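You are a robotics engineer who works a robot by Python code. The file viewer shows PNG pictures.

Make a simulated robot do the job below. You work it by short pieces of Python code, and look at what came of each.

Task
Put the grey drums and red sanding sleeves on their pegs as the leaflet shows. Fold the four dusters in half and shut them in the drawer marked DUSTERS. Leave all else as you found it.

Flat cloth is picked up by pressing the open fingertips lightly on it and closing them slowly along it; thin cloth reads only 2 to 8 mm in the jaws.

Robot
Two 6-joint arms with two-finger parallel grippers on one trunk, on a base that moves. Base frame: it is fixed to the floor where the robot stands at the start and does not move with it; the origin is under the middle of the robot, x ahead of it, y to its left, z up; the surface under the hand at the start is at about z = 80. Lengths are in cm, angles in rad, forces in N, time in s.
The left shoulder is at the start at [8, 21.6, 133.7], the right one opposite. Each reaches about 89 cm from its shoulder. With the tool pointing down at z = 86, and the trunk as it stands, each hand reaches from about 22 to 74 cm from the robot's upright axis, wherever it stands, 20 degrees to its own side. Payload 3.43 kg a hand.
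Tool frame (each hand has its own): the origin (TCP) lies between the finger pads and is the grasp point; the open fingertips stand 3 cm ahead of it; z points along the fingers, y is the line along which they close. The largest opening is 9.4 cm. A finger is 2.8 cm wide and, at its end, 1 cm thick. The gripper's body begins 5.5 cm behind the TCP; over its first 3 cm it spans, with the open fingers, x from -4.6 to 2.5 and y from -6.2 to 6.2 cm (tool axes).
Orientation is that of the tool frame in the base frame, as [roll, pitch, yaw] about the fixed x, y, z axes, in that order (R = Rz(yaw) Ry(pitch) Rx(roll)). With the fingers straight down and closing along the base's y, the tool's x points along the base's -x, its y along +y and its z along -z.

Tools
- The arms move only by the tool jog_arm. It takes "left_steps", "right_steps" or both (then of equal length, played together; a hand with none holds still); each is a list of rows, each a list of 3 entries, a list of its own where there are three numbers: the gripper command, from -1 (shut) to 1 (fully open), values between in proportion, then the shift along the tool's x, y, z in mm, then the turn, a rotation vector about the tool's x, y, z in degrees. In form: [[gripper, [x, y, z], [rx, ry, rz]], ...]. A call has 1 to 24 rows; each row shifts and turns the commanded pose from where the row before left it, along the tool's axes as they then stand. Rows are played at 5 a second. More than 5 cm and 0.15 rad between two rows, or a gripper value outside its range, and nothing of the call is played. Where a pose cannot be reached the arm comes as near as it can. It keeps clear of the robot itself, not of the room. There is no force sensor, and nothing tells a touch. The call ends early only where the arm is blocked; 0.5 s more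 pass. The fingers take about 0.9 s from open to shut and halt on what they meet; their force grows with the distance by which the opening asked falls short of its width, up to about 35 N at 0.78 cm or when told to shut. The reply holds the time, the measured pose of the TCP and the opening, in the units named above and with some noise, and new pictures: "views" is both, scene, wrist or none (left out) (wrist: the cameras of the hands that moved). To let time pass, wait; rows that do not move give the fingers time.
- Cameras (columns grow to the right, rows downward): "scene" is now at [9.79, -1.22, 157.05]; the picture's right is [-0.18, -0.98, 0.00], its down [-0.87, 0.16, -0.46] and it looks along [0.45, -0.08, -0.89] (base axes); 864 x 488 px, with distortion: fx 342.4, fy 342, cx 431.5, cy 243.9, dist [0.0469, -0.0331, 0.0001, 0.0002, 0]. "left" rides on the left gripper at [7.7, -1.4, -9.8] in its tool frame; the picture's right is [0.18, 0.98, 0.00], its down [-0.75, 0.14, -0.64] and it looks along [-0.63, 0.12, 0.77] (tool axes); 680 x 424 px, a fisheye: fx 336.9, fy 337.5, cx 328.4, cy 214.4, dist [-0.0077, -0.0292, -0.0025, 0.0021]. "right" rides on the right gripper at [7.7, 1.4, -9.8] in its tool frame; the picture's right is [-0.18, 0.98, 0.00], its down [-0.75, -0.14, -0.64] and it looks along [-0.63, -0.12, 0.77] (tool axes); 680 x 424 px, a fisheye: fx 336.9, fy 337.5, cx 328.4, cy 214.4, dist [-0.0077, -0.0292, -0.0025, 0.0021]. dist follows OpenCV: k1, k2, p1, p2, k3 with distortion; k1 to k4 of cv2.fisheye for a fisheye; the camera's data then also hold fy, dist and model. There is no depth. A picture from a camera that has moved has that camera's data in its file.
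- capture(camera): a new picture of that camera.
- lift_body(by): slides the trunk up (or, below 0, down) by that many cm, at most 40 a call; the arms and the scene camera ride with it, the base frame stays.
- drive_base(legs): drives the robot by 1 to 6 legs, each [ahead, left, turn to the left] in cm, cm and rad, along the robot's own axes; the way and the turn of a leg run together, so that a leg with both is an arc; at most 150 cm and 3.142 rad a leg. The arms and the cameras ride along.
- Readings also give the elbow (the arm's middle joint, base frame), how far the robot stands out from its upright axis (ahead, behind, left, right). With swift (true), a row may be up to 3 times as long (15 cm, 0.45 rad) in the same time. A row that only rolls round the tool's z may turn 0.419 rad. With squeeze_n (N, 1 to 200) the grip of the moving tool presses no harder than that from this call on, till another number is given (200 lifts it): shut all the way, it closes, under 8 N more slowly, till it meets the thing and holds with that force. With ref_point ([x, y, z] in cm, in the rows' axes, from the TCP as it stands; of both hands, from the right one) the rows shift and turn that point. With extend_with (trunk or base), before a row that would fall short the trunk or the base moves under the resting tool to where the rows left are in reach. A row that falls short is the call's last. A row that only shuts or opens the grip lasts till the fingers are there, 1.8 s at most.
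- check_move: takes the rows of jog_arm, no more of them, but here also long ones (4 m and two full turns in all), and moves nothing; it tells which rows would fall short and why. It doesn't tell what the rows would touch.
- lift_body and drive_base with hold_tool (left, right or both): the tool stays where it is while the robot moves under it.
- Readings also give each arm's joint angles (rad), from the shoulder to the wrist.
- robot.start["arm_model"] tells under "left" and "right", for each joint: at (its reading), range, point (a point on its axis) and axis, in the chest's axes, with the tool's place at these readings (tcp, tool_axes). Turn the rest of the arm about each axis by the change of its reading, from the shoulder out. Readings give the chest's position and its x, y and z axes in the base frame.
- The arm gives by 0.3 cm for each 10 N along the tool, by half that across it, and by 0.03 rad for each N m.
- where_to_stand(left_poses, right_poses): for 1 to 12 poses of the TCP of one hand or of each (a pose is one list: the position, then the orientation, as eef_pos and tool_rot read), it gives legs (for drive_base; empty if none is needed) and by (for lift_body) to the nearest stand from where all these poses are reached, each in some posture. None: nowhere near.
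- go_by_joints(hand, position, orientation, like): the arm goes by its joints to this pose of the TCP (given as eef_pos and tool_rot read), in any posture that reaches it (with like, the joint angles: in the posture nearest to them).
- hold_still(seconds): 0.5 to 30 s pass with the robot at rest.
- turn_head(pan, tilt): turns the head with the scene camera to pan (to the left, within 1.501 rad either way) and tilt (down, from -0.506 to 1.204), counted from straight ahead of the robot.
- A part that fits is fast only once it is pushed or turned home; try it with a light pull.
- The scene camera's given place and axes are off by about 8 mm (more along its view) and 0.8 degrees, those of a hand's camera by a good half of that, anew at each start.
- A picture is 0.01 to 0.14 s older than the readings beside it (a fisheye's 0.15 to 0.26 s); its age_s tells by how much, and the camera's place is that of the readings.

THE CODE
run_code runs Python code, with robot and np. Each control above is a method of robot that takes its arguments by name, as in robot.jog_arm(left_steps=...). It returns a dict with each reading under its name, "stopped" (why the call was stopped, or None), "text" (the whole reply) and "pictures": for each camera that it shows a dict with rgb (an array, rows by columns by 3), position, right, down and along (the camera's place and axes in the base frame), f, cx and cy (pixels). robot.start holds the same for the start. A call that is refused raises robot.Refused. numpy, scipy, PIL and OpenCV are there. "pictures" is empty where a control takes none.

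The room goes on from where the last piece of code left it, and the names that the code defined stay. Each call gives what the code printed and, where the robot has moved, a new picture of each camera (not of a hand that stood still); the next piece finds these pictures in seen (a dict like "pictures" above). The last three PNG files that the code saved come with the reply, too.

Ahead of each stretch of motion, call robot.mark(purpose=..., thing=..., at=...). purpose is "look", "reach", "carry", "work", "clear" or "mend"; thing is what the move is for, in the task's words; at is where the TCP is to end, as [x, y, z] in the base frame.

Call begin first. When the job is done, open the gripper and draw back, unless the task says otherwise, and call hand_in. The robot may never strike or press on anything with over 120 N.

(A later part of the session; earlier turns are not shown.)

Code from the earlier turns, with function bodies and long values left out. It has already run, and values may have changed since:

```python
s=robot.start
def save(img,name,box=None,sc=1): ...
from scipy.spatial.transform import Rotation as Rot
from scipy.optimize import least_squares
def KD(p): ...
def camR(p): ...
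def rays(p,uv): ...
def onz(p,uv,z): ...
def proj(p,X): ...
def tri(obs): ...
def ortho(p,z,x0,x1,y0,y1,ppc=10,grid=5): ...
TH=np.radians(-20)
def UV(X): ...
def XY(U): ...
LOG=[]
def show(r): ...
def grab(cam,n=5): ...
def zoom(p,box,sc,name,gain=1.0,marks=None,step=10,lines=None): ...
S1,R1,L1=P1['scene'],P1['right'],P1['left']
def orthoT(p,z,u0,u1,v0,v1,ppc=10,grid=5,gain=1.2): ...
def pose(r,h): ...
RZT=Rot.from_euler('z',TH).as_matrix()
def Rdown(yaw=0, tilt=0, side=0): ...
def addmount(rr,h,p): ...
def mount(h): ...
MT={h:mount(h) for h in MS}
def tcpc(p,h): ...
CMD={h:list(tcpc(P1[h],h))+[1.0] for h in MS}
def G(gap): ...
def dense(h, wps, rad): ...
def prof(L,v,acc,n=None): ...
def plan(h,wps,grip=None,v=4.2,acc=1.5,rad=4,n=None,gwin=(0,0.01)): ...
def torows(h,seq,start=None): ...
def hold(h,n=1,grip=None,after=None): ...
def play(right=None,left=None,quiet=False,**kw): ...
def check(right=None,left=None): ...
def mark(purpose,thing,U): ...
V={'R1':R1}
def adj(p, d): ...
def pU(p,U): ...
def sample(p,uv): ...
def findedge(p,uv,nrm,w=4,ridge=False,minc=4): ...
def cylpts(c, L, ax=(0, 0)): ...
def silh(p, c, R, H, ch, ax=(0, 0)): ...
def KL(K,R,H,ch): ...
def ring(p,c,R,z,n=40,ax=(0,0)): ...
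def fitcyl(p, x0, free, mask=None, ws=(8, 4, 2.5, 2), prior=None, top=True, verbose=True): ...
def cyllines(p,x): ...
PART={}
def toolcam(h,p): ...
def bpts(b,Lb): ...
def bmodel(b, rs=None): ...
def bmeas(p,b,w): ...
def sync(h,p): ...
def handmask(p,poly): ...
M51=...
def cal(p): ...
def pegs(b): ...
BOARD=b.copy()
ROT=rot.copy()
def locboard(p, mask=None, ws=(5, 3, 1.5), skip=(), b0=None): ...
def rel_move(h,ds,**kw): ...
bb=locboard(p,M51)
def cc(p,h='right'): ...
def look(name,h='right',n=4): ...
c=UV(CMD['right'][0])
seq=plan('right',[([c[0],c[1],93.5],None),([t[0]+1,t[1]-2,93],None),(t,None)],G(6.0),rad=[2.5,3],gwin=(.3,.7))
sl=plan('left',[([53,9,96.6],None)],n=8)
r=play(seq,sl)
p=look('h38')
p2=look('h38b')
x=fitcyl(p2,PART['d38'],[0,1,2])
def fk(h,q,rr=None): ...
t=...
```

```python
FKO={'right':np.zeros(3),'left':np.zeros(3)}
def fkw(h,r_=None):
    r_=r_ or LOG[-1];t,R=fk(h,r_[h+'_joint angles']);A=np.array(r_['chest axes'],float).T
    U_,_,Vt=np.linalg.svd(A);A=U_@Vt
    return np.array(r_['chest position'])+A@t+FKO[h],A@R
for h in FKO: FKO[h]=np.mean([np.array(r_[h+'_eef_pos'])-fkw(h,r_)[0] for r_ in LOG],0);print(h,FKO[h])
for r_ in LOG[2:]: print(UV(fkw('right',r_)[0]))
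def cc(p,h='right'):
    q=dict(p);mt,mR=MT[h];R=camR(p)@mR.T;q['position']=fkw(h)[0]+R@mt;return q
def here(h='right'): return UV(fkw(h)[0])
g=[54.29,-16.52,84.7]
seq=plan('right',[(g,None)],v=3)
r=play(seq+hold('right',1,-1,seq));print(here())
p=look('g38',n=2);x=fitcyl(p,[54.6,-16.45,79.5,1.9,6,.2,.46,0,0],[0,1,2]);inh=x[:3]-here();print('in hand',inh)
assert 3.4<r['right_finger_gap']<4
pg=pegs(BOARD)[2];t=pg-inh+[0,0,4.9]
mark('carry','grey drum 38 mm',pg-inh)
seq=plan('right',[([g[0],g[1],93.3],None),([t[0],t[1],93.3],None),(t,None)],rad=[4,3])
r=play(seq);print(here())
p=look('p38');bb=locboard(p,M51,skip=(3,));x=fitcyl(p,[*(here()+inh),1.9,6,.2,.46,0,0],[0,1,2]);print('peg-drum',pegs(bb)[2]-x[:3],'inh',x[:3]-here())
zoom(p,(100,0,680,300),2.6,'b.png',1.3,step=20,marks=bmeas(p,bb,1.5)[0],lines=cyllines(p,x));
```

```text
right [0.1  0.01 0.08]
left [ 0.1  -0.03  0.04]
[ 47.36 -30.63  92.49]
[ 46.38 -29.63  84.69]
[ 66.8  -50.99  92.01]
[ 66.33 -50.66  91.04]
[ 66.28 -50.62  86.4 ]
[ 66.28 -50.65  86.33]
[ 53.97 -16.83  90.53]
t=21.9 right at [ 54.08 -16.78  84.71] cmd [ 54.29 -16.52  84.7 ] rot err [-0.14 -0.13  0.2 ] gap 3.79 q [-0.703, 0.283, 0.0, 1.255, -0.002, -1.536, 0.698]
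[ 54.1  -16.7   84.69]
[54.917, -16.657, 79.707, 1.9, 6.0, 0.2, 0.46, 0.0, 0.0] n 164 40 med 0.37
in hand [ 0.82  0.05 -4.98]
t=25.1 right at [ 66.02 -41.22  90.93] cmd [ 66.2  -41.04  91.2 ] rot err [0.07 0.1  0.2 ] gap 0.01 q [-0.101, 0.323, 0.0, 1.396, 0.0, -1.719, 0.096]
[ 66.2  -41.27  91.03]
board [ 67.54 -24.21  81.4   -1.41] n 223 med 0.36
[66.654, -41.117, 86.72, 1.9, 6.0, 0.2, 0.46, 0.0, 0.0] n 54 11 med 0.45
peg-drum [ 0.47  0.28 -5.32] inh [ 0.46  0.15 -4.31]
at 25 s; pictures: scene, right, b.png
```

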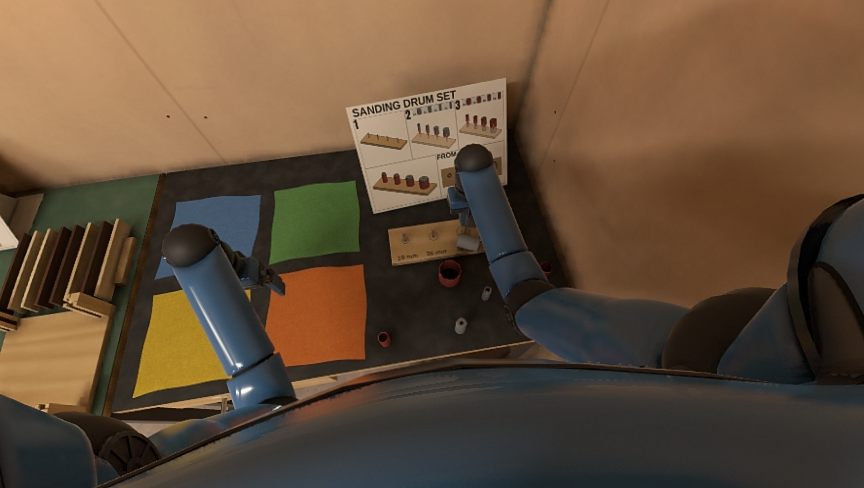

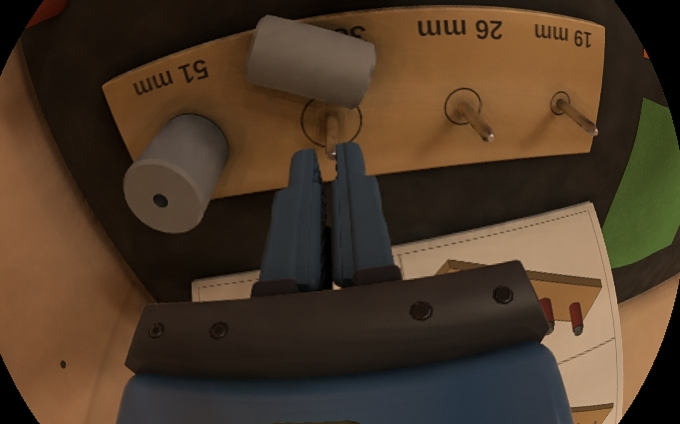

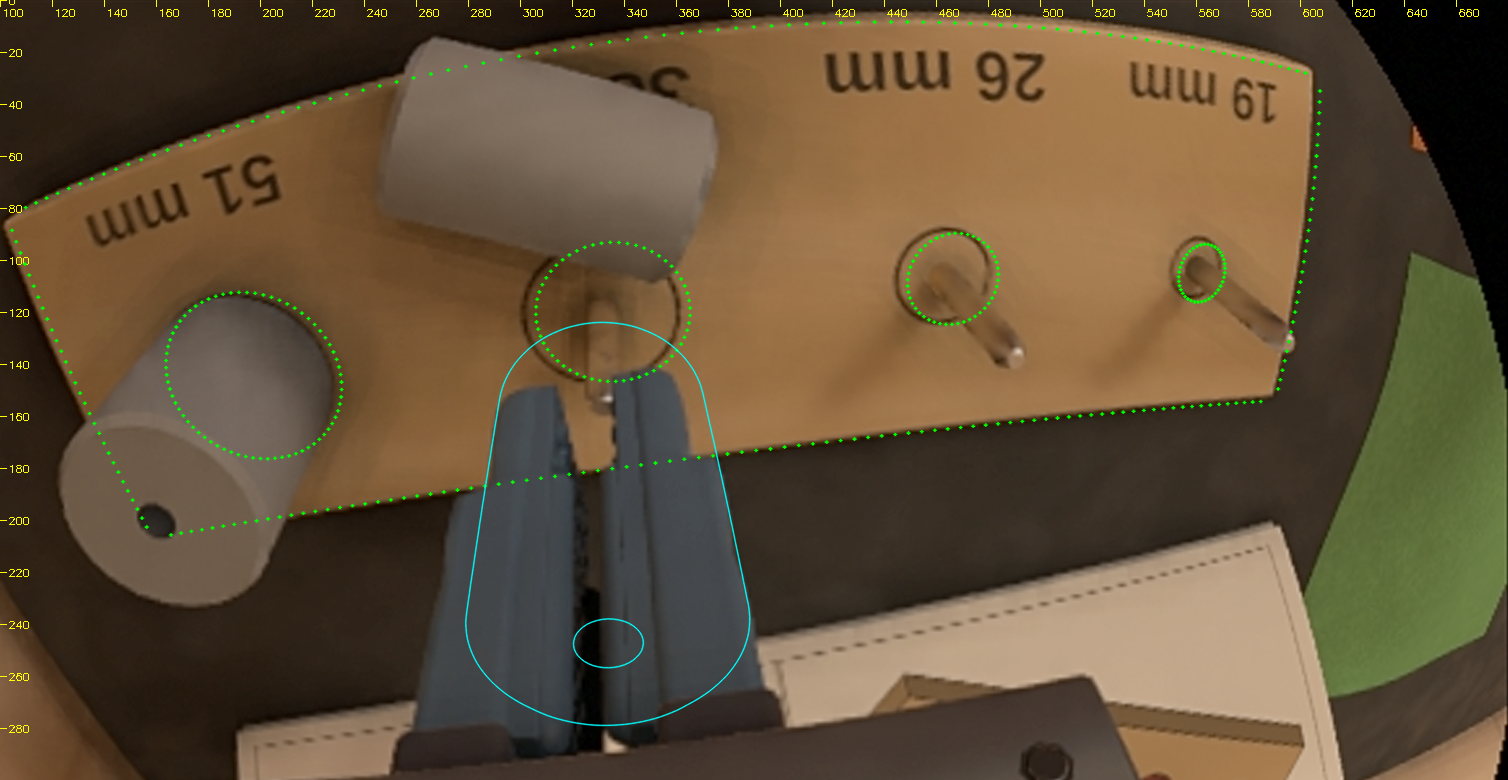

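```python
p=cal(V['g38']);x=fitcyl(p,[54.9,-16.65,79.7,1.9,6,.2,.46,0,0],[0,1,2,7,8])
zoom(p,(200,90,480,300),5,'a.png',1.5,step=20,lines=cyllines(p,x))
pa=look('m38',n=6);zoom(pa,(220,0,440,300),4,'b.png',1.6,step=20)
Sx=grab('scene');zoom(Sx,(380,200,540,350),7,'c.png',1.4)
for r_ in LOG[-3:]: print(r_['text'])
```

```text
[54.915, -16.627, 79.737, 1.9, 6.0, 0.2, 0.46, 0.368, -0.396] n 167 40 med 0.24
time_s: 18.8
left_eef_pos: [52.66, -9.44, 96.66]
left_tool_rot: [-3.142, 0.0, 2.793]
left_finger_gap: 9.42
left_joint angles: [0.349, 0.033, 0.0, 1.957, 0.0, -1.991, -0.349]
left_elbow: [22.04, -9.06, 107.72]
right_eef_pos: [44.92, -34.32, 90.53]
right_tool_rot: [3.14, 0.005, 2.797]
right_finger_gap: 5.95
right_joint angles: [-0.703, 0.267, 0.0, 1.461, -0.002, -1.724, 0.698]
right_elbow: [15.06, -45.35, 109.81]
left joints allow a turn about the tool's z of: [2.618, -3.316]
right joints allow a turn about the tool's z of: [2.269, -3.665]
trunk travel left (down, up): [-76.9, 7.1]
robot x, y, heading: [2.65, -26.8, -0.35]
stands out: [47.8, 39.4, 39.9, 34.4]
chest position: [2.38, -26.88, 143.6]
chest axes: [[0.9394, -0.3429, -0.0001], [0.3429, 0.9394, 0.0001], [0.0001, -0.0001, 1.0]]
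head pan, tilt: [-0.18, 1.091]
time_s: 21.9
left_eef_pos: [52.66, -9.43, 96.66]
left_tool_rot: [-3.142, 0.0, 2.793]
left_finger_gap: 9.42
left_joint angles: [0.349, 0.033, 0.0, 1.957, 0.0, -1.991, -0.349]
left_elbow: [22.04, -9.06, 107.72]
right_eef_pos: [45.08, -34.27, 84.71]
right_tool_rot: [-3.14, 0.003, 2.796]
right_finger_gap: 3.79
right_joint angles: [-0.703, 0.283, 0.0, 1.255, -0.002, -1.536, 0.698]
right_elbow: [15.73, -45.11, 109.84]
right joints allow a turn about the tool's z of: [2.269, -3.665]
trunk travel left (down, up): [-76.9, 7.1]
robot x, y, heading: [2.65, -26.79, -0.35]
stands out: [47.9, 39.4, 39.9, 34.4]
chest position: [2.38, -26.86, 143.6]
chest axes: [[0.9394, -0.3429, -0.0001], [0.3429, 0.9394, 0.0], [0.0001, 0.0, 1.0]]
head pan, tilt: [-0.18, 1.091]
time_s: 25.1
left_eef_pos: [52.66, -9.43, 96.66]
left_tool_rot: [-3.142, 0.0, 2.793]
left_finger_gap: 9.42
left_joint angles: [0.349, 0.033, 0.0, 1.957, 0.0, -1.991, -0.349]
left_elbow: [22.04, -9.06, 107.72]
right_eef_pos: [47.94, -61.31, 90.93]
right_tool_rot: [3.141, -0.002, 2.796]
right_finger_gap: 0.01
right_joint angles: [-0.101, 0.323, 0.0, 1.396, 0.0, -1.719, 0.096]
right_elbow: [17.49, -53.77, 110.48]
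right joints allow a turn about the tool's z of: [2.793, -2.967]
trunk travel left (down, up): [-76.9, 7.1]
robot x, y, heading: [2.65, -26.79, -0.35]
stands out: [59.3, 39.4, 39.9, 34.4]
chest position: [2.38, -26.87, 143.6]
chest axes: [[0.9394, -0.3429, -0.0001], [0.3429, 0.9394, 0.0], [0.0001, 0.0, 1.0]]
head pan, tilt: [-0.18, 1.091]
at 25 s; pictures: a.png, b.png, c.png
```

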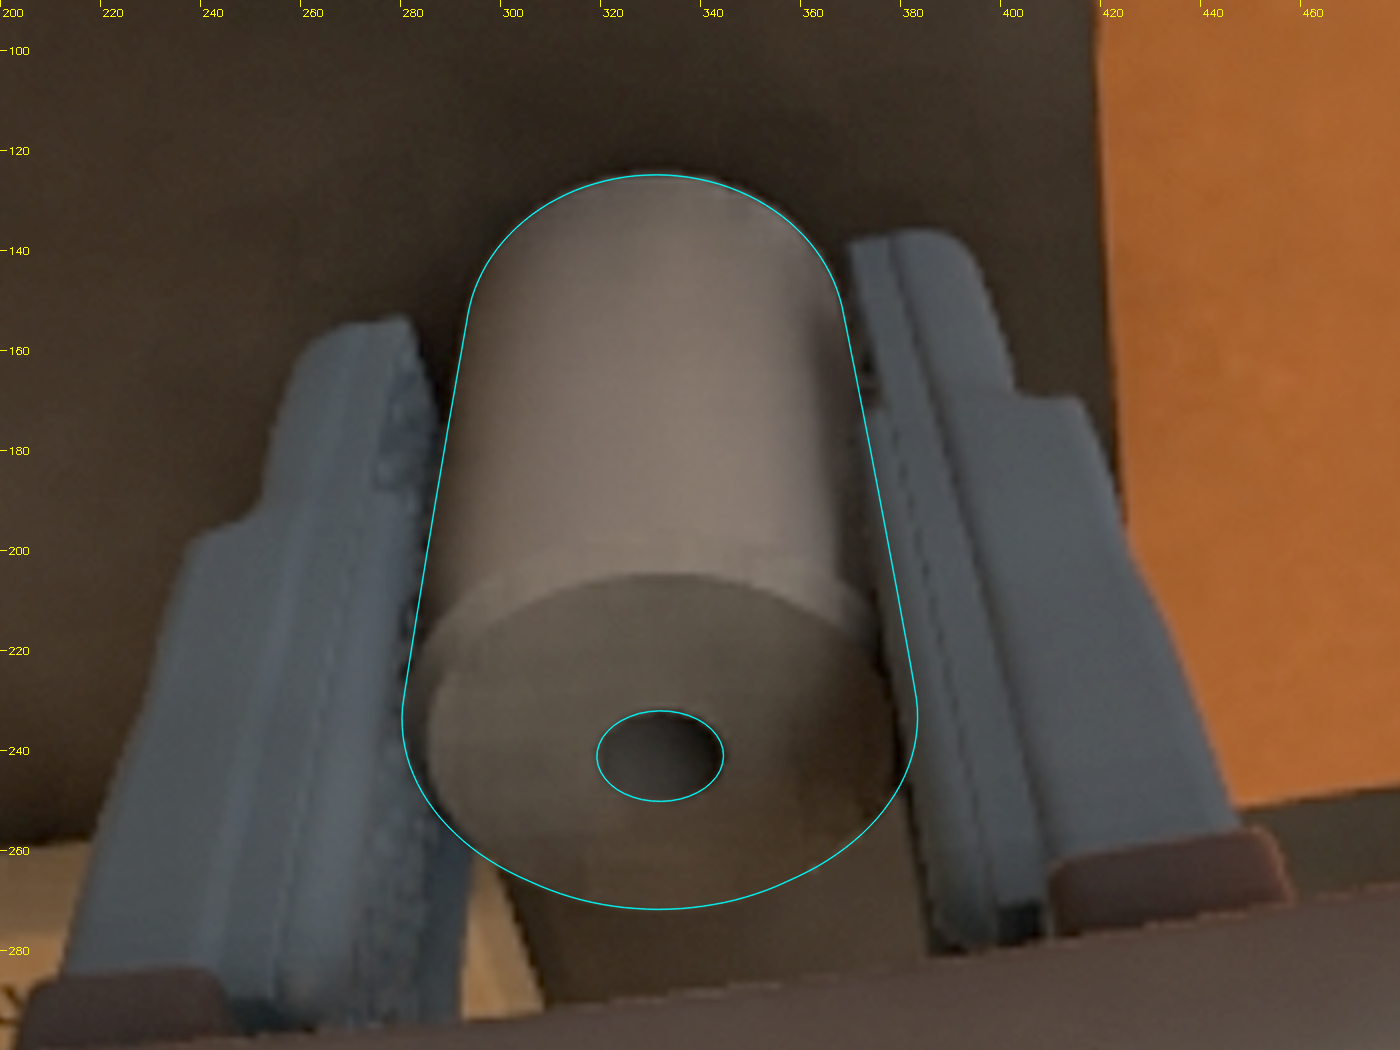

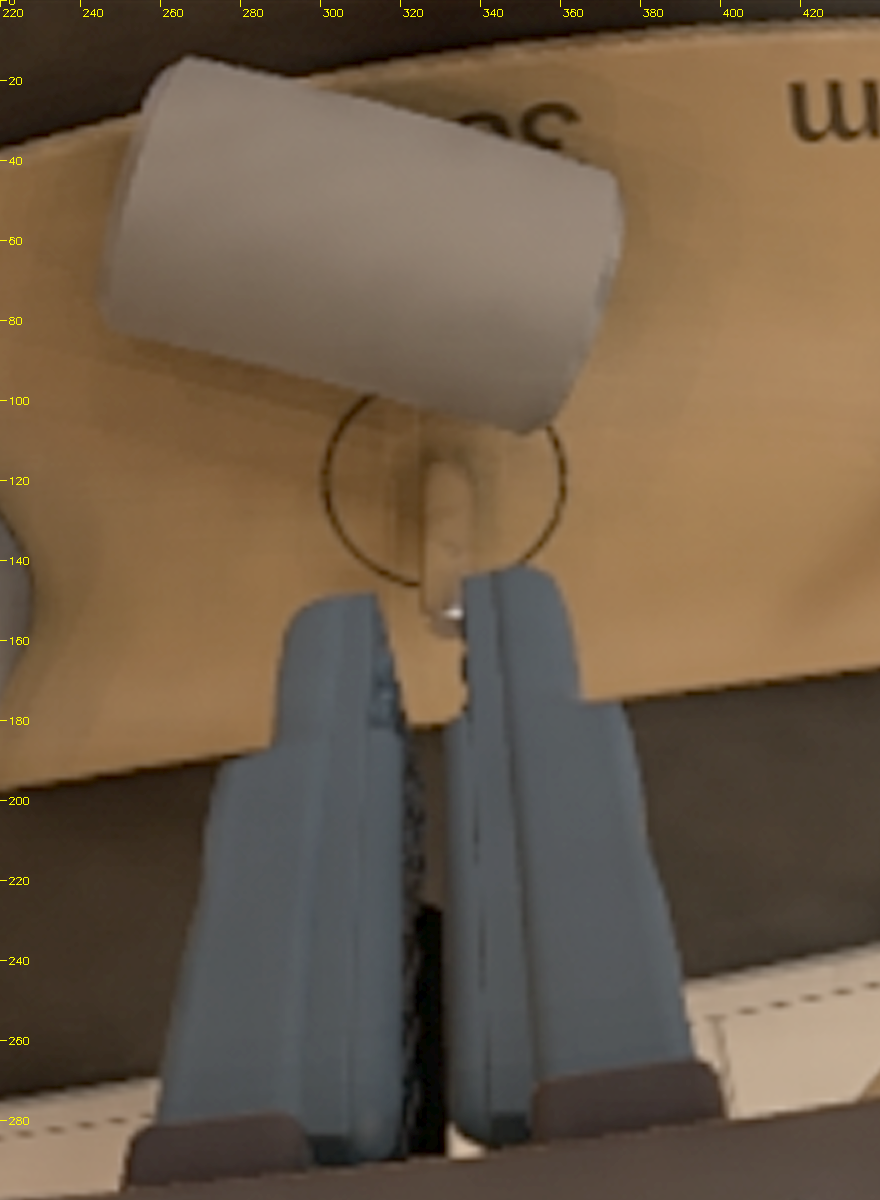

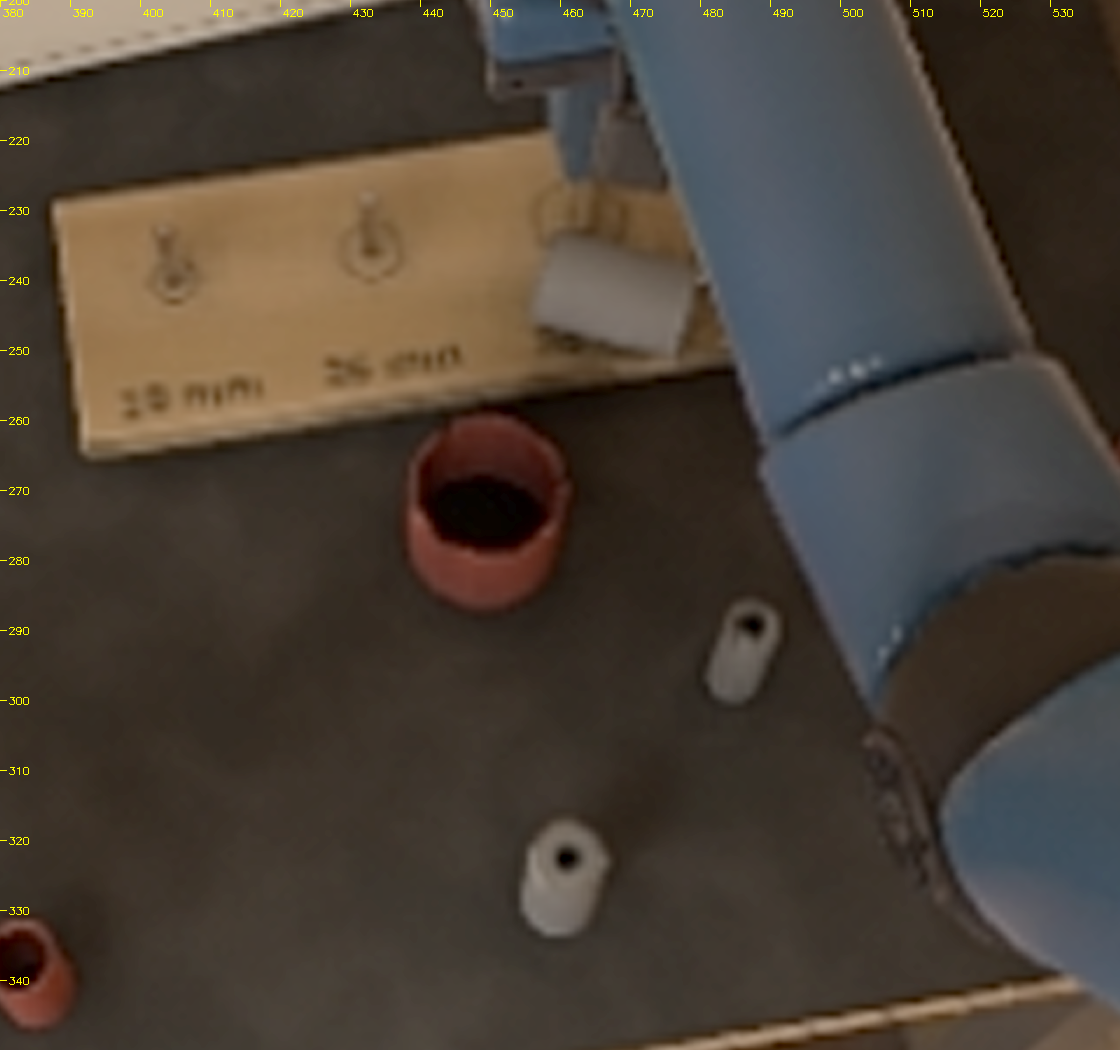

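```python
r=robot.hold_still(seconds=0.5);LOG.append(r);print(r['time_s'],r['right_finger_gap'],here())
p=look('m38',n=6)
M38=handmask(p,[(240,300),(280,140),(240,85),(260,5),(385,35),(370,130),(420,300),(560,330),(560,424),(110,424)])
bb=locboard(p,M38,ws=(6,4,2,1.5),skip=(3,))
x51=fitcyl(p,[*pegs(bb)[3],2.55,6,.2,.46,0,0],[0,1,2]);print(pegs(bb))
A=UV(onz(p,[(253,49),(366,74)],83.25));print(A)
a=(A[1]-A[0]);a/=np.linalg.norm(a);c=A.mean(0);ax=np.degrees(np.cross([0,0,1],a)*np.pi/2)
x=fitcyl(p,[*(c-3*a),1.9,6,.2,.46,ax[0],ax[1]],[0,1,2,7,8],top=False,prior={2:(bb[2]+1.9,.05)})
a=Rot.from_rotvec(np.radians([x[7],x[8],0])).apply([0,0,1]);c=x[:3]+3*a;print('centre',c,'axis',a)
for q in pegs(bb): d=q-c;print('peg along/side',d@a,d@np.array([a[1],-a[0],0]))
zoom(p,(100,0,680,300),2.6,'b.png',1.3,step=20,marks=bmeas(p,bb,1.5)[0],lines=cyllines(p,x)[:1]+cyllines(p,x51));
Sx=grab('scene');zoom(Sx,(420,130,560,290),7,'c.png',1.4);
```

```text
25.6 0.0 [ 66.17 -41.26  91.03]
board [ 67.4  -24.39  81.59  -1.23] n 229 med 0.17
[66.907, -50.666, 81.381, 2.55, 6.0, 0.2, 0.46, 0.0, 0.0] n 165 40 med 0.26
[[ 67.4  -24.39  81.59]
 [ 67.22 -32.45  81.59]
 [ 67.04 -41.02  81.59]
 [ 66.84 -50.55  81.59]]
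[[ 61.23 -44.22  83.25]
 [ 63.79 -38.68  83.25]]
[61.169, -44.149, 83.324, 1.9, 6.0, 0.2, 0.46, -79.913, 41.369] n 196 0 med 0.13
centre [ 62.55 -41.49  83.32] axis [0.46 0.89 0.  ]
peg along/side 17.408845795812915 -3.552168231437677
peg along/side 10.173881166377035 -0.001310472466293534
peg along/side 2.480189009479417 3.774686770050604
peg along/side -6.081593474513198 7.976735200283355
at 26 s; pictures: scene, b.png, c.png
```

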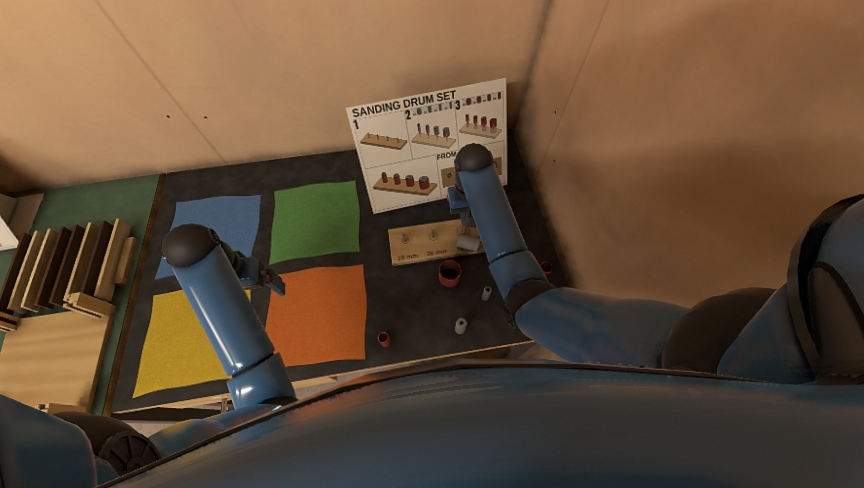

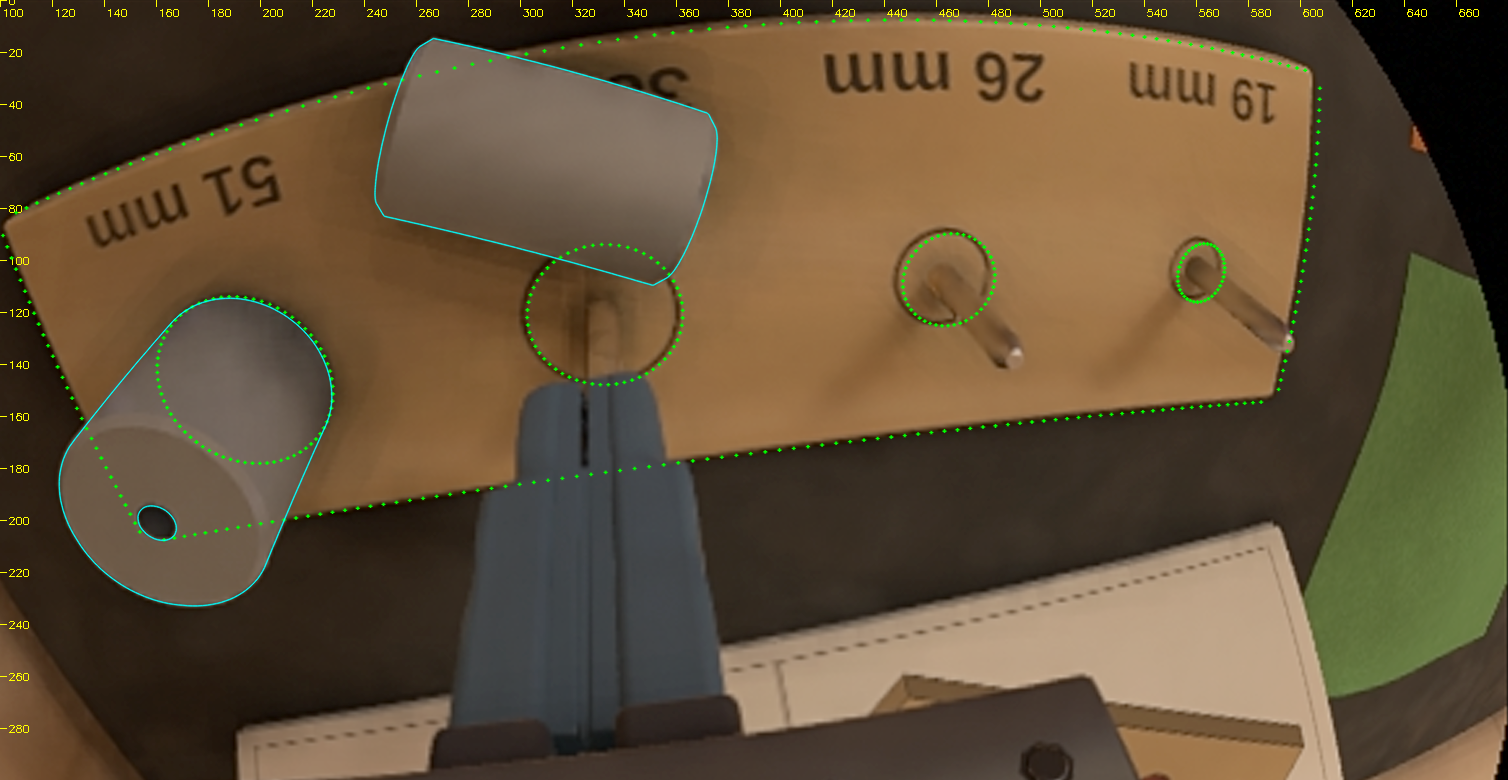

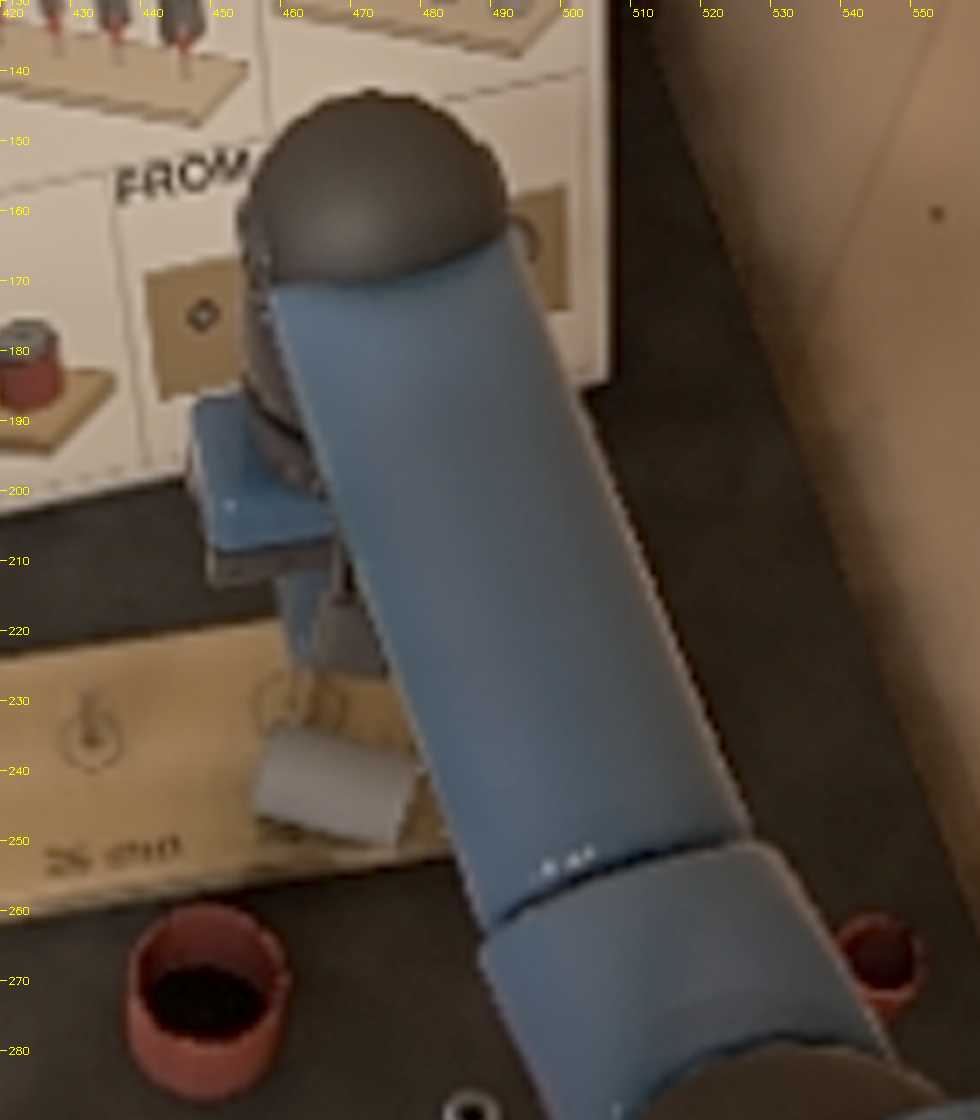

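```python
D38=(c.copy(),a.copy())
tc=toolcam('right',R1)
for uv in((146,303),(519,260),(125,365),(549,327),(117,424),(572,424),(133,378),(541,343)):
    d=rays(tc,[uv])[0];o=tc['position'];print(uv,o+d*(2.5-.35-o[0])/d[0])
RNG={h:np.array(s['arm_model'][h]['range']) for h in('left','right')}
def ik(h,U,R,q0,chest=None,ret_err=False):
    # chest: (u,v,z,yaw deg from bench axis)
    if chest is None:
        cp=np.array(LOG[-1]['chest position']);A=np.array(LOG[-1]['chest axes'],float).T
    else:
        cp=XY(chest[:3]);A=Rot.from_euler('z',TH+np.radians(chest[3])).as_matrix()
    tt=A.T@(XY(U)-cp-FKO[h]);RR=A.T@R;idx=[0,1,3,4,5,6]
    def res(y):
        q=np.zeros(7);q[idx]=y;t,Rq=fk(h,q);return np.r_[t-tt,Rot.from_matrix(Rq@RR.T).as_rotvec()*30]
    lo,hi=RNG[h][idx].T
    o=least_squares(res,np.clip(np.array(q0)[idx],lo+1e-4,hi-1e-4),bounds=(lo,hi),xtol=1e-6,ftol=1e-6);q=np.zeros(7);q[idx]=o.x
    return q,np.linalg.norm(o.fun)
def simseq(h,seq,q=None,chest=None,every=3):
    q=np.array(LOG[-1][h+'_joint angles']) if q is None else q
    for i,(p_,R,g) in enumerate(seq):
        q2,e=ik(h,UV(p_),R,q,chest);dq=np.abs(q2-q).max();q=q2
        if i%every==0 or e>.1 or i==len(seq)-1: print(i,UV(p_).round(1),q.round(2),'err %.2f dq %.2f'%(e,dq))
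    return q
yaw=np.degrees(np.arctan2(a[1],a[0]));al=42
Rg=Rdown(yaw,al);zt=RZT.T@Rg[:,2];xt=RZT.T@Rg[:,0]
true=c-2.3*a;true[2]=84.8
gp=true+.4*xt;pre=gp-5.5*zt
print(yaw,gp,pre)
seq=plan('right',[([62,-45,92.5],Rdown(yaw*.6,al*.6)),(pre,Rg)],G(6.0),rad=3)
q=simseq('right',seq)
sv=CMD['right'];CMD['right']=[XY(gp),Rg,-1]
for yf in(100,120):
    s2=plan('right',[(gp+[0,0,6],Rg),([64,-41,96],Rdown((yaw+yf)/2,-5)),([66.5,-39.5,93],Rdown(yf,al-90)),([66.5,-39.5,86.8],None)],rad=3)
    simseq('right',s2,q)
CMD['right']=sv
```

```text
(146, 303) [ 2.15 -4.38 -5.47]
(519, 260) [ 2.15  4.59 -5.46]
(125, 365) [ 2.15 -4.37 -7.31]
(549, 327) [ 2.15  4.62 -7.23]
(117, 424) [ 2.15 -4.14 -8.83]
(572, 424) [ 2.15  4.48 -9.3 ]
(133, 378) [ 2.15 -3.99 -7.61]
(541, 343) [ 2.15  4.32 -7.51]
62.630782423183106 [ 61.35 -43.79  84.53] [ 59.66 -47.06  88.62]
0 [ 66.  -41.2  91.3] [-0.1   0.31  0.    1.42  0.   -1.72  0.08] err 0.00 dq 0.03
3 [ 64.3 -42.8  91.8] [-0.03  0.16  0.    1.63  0.08 -1.61 -0.24] err 0.00 dq 0.13
6 [ 62.6 -44.4  91.9] [ 0.09  0.03  0.    1.75  0.26 -1.48 -0.67] err 0.00 dq 0.15
9 [ 60.7 -46.2  90.3] [ 0.27 -0.    0.    1.68  0.57 -1.45 -1.18] err 0.00 dq 0.18
12 [ 59.7 -47.1  88.6] [ 0.37  0.03  0.    1.55  0.73 -1.5  -1.49] err 0.00 dq 0.04
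0 [ 61.4 -43.8  85.5] [ 0.27  0.06  0.    1.41  0.73 -1.36 -1.49] err 0.00 dq 0.14
3 [ 62.  -43.1  91.6] [ 0.19  0.07  0.    1.64  0.56 -1.55 -1.31] err 0.00 dq 0.12
6 [ 63.  -42.1  93.8] [ 0.01  0.18  0.    1.67  0.22 -1.75 -1.26] err 0.00 dq 0.11
9 [ 64.  -41.1  95. ] [-0.16  0.29  0.    1.57 -0.11 -1.88 -1.3 ] err 0.00 dq 0.11
12 [ 65.2 -40.3  94.5] [-0.31  0.34  0.    1.42 -0.46 -1.84 -1.36] err 0.00 dq 0.11
15 [ 66.1 -39.7  92.9] [-0.44  0.39  0.    1.16 -0.77 -1.75 -1.35] err 0.00 dq 0.10
18 [ 66.5 -39.5  86.8] [-0.45  0.48  0.    0.8  -0.8  -1.57 -1.17] err 0.00 dq 0.06
0 [ 61.4 -43.8  85.6] [ 0.27  0.06  0.    1.41  0.73 -1.36 -1.49] err 0.00 dq 0.14
3 [ 62.  -43.2  91.5] [ 0.2   0.08  0.    1.63  0.57 -1.56 -1.35] err 0.00 dq 0.11
6 [ 62.9 -42.2  93.6] [ 0.03  0.17  0.    1.67  0.26 -1.74 -1.36] err 0.00 dq 0.10
9 [ 63.9 -41.3  94.9] [-0.13  0.27  0.    1.6  -0.06 -1.87 -1.46] err 0.00 dq 0.11
12 [ 64.9 -40.4  94.8] [-0.29  0.27  0.    1.55 -0.38 -1.78 -1.58] err 0.00 dq 0.11
15 [ 65.9 -39.9  93.4] [-0.41  0.24  0.    1.44 -0.69 -1.62 -1.63] err 0.00 dq 0.10
18 [ 66.5 -39.5  87.8] [-0.46  0.27  0.    1.16 -0.85 -1.43 -1.51] err 0.00 dq 0.10
19 [ 66.5 -39.5  86.8] [-0.46  0.28  0.    1.12 -0.85 -1.41 -1.48] err 0.00 dq 0.05
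at 26 s; pictures: none, as the robot has not moved
```

```python
CAMOFF={'right':np.array([.35,-.08,-.1]),'left':np.zeros(3)}
ROTT={'right':np.diag([-1.,1,-1])@ROT,'left':np.zeros(3)}
SHIFT=np.array([-.35,-.08,.1])
def cc(p,h='right'):
    q=dict(p);mt,mR=MT[h];R=camR(p)@mR.T;q['position']=fkw(h)[0]+R@(mt+CAMOFF[h])
    q['right'],q['down'],q['along']=(R@Rot.from_rotvec(np.radians(ROTT[h])).as_matrix()@mR).T;return q
def cal(p): return p
def look(name,h='right',n=4):
    V[name]=cc(grab(h,n),h);V[name]['tcp']=here(h);return V[name]
BOARD[:4]=[67.33-.35,-24.5-.08,81.45,-1.05]
for k in PART: PART[k][:3]+=SHIFT
c=D38[0]+SHIFT;a=D38[1]
gp=c-2.3*a;gp[2]=84.9;pre=gp-5.5*zt
mark('mend','grey drum 38 mm',gp)
seq=plan('right',[([61.5,-45,92.8],Rdown(yaw*.8,al*.7)),(pre,Rg)],G(6.0),rad=3)
r=play(seq+hold('right',1,None,seq));print(here())
p=look('m38b')
axv=np.degrees(np.cross([0,0,1],a)*np.pi/2)
x=fitcyl(p,[*(c-3*a),1.9,6,.2,.46,axv[0],axv[1]],[0,1,2,7,8],top=False,prior={2:(83.35,.1)},ws=(12,6,3,2))
a2=Rot.from_rotvec(np.radians([x[7],x[8],0])).apply([0,0,1]);c2=x[:3]+3*a2;print(c2,a2,'was',c,a)
zoom(p,(100,0,680,330),2.6,'b.png',1.3,step=20,marks=bmeas(p,BOARD,1.5)[0],lines=cyllines(p,x)[:1]);
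```

```text
t=28.6 right at [ 59.53 -47.05  88.97] cmd [ 59.45 -46.88  88.99] rot err [ 0.09 -0.07  0.23] gap 5.94 q [0.374, 0.023, 0.0, 1.56, 0.733, -1.515, -1.491]
[ 59.53 -47.01  89.03]
[60.841, -43.952, 83.632, 1.9, 6.0, 0.2, 0.46, -79.317, 40.804] n 141 0 med 0.16
[ 62.21 -41.28  83.67] [0.46 0.89 0.01] was [ 62.2  -41.57  83.42] [0.46 0.89 0.  ]
at 29 s; pictures: scene, right, b.png
```

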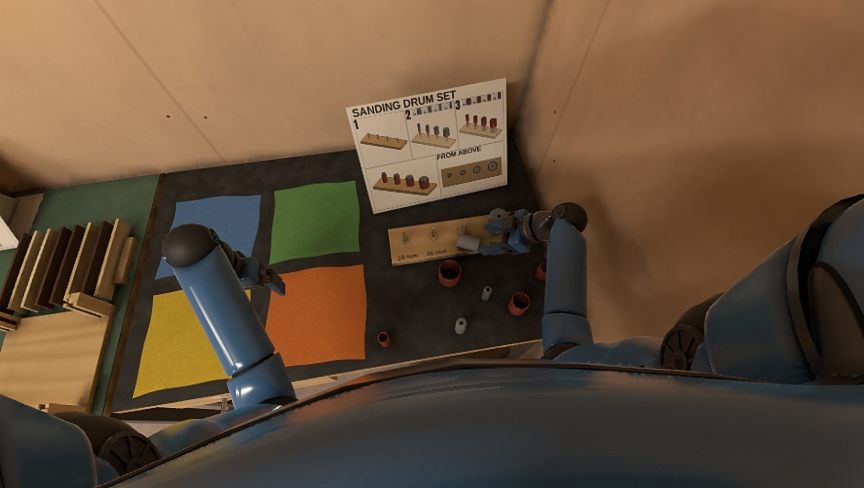

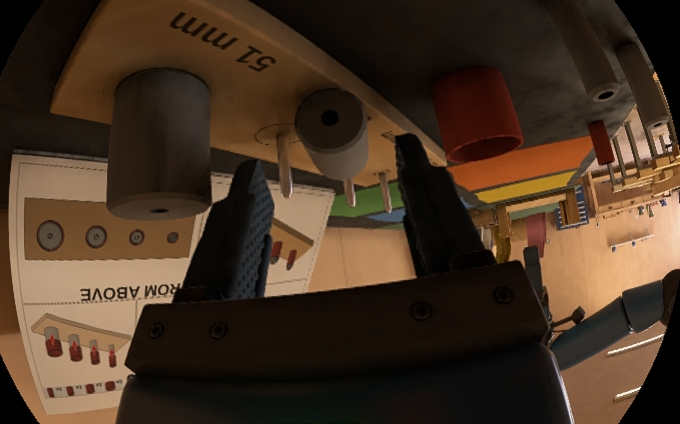

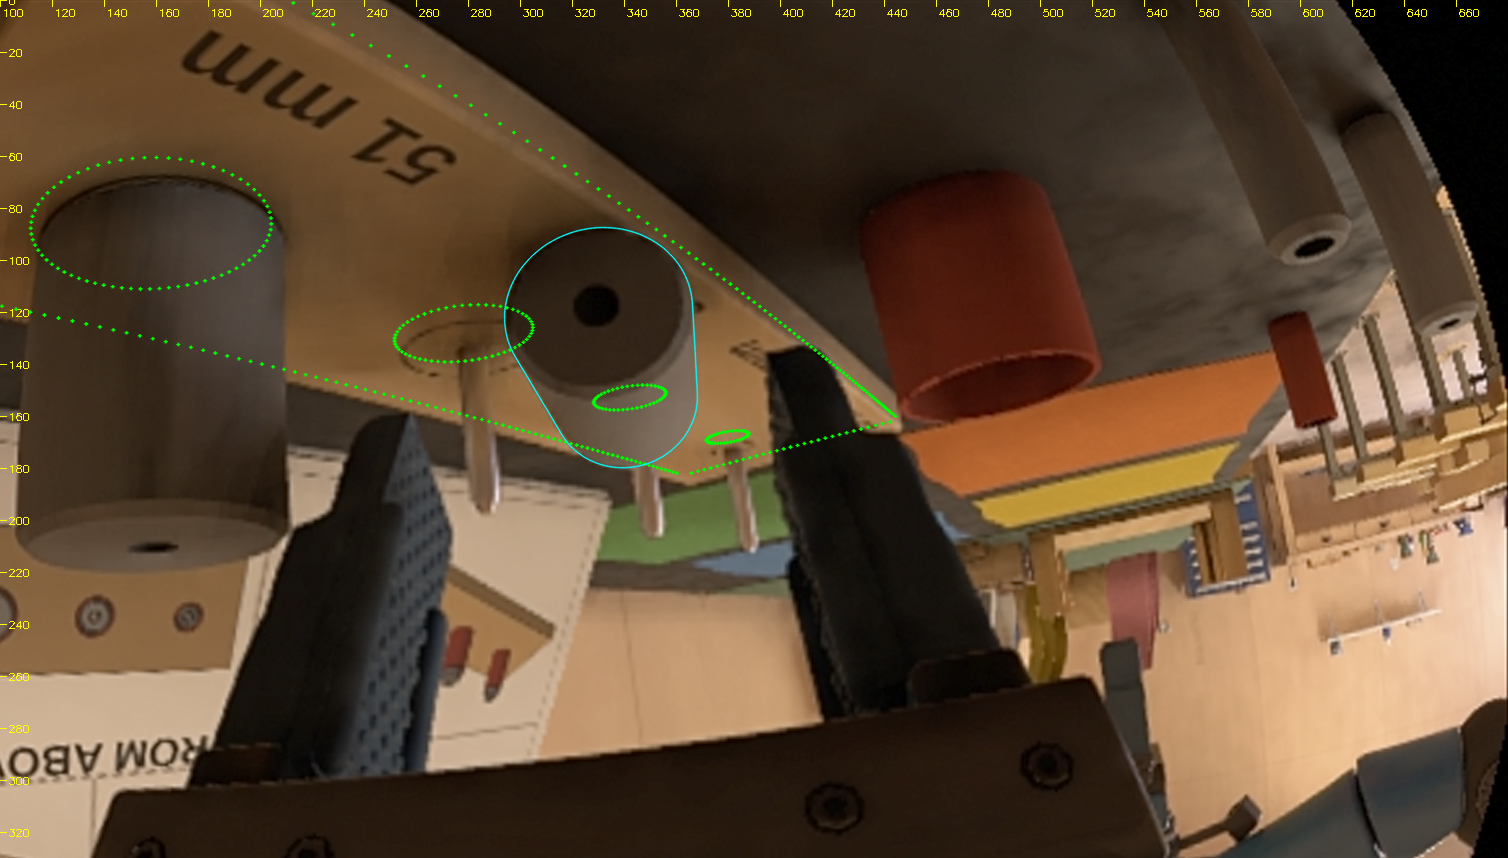

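```python
p=V['m38b']
xa=fitcyl(p,[66.55,-50.5,81.75,2.55,6,.2,.46,0,0],[0,1,2],top=False,ws=(8,4,2))
xs=fitcyl(p,[54.3,-34.6,80,2.84,5,0,2.62,0,0],[0,1,2],top=False,ws=(10,5,2))
xb=x51[:3]+SHIFT
print('tilted',xa[:3],c2,'upright',xb,c)
Ra=RZT.T@Rg;Rb=RZT.T@Rdown()
A_=np.r_[Ra-Rb,Ra-Rb,np.eye(3)*.15];y_=np.r_[xb-xa[:3],c-c2,0,0,0]
d=np.linalg.lstsq(A_,y_,rcond=None)[0];print('extra camera offset',d,A_@d-y_)
zoom(p,(60,0,680,330),2.4,'b.png',1.5,step=20,lines=cyllines(p,xa)[:1]+cyllines(p,xs)[:1]);
```

```text
[66.486, -50.472, 81.773, 2.55, 6.0, 0.2, 0.46, 0.0, 0.0] n 191 0 med 0.22
[54.479, -34.711, 80.029, 2.84, 5.0, 0.0, 2.62, 0.0, 0.0] n 139 0 med 0.24
tilted [ 66.49 -50.47  81.77] [ 62.21 -41.28  83.67] upright [ 66.56 -50.75  81.48] [ 62.2  -41.57  83.42]
extra camera offset [ 0.26  0.09 -0.15] [-0.02 -0.04  0.08  0.06 -0.03  0.04  0.04  0.01 -0.02]
at 29 s; pictures: b.png
```

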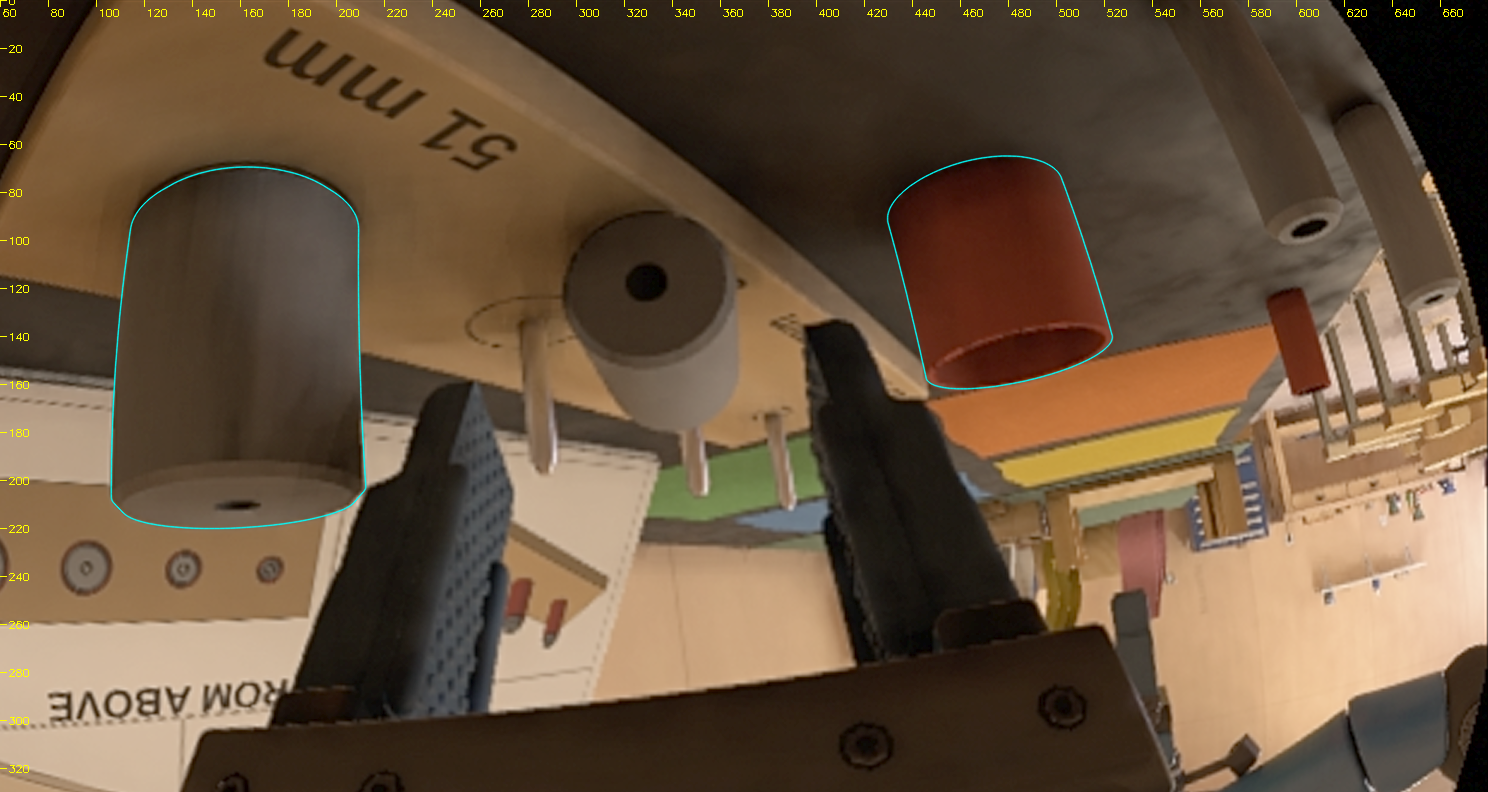

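```python
dd=np.array([.25,.05,-.18]);CAMOFF['right']=CAMOFF['right']+dd
SH2=Rb@dd
BOARD[:3]+=SH2
for k in PART: PART[k][:3]+=SH2
c=(c+SH2+c2+Ra@dd)/2;print(c,BOARD[:4])
gp=c-2.15*a;gp[2]=85.0
mark('mend','grey drum 38 mm',gp)
seq=plan('right',[(gp,None)],v=2)
r=play(seq+hold('right',2,-1,seq),squeeze_n=200);print(here())
p=look('m38c')
x=fitcyl(p,[*(c-3*a),1.9,6,.2,.46,axv[0],axv[1]],[0,1,2,7,8],top=False,ws=(8,4,3,2))
zoom(p,(160,60,520,330),4,'b.png',1.8,step=20,lines=cyllines(p,x)[:1]);
```

```text
[ 61.99 -41.52  83.62] [ 66.73 -24.53  81.63  -1.05]
t=31.0 right at [ 61.17 -43.51  84.99] cmd [ 61.   -43.43  85.  ] rot err [-0.07 -0.14  0.07] gap 3.63 q [0.269, 0.052, 0.0, 1.396, 0.737, -1.34, -1.499]
[ 61.07 -43.54  84.91]
[60.704, -43.962, 83.587, 1.9, 6.0, 0.2, 0.46, -78.975, 38.82] n 99 0 med 0.44
at 31 s; pictures: scene, right, b.png
```

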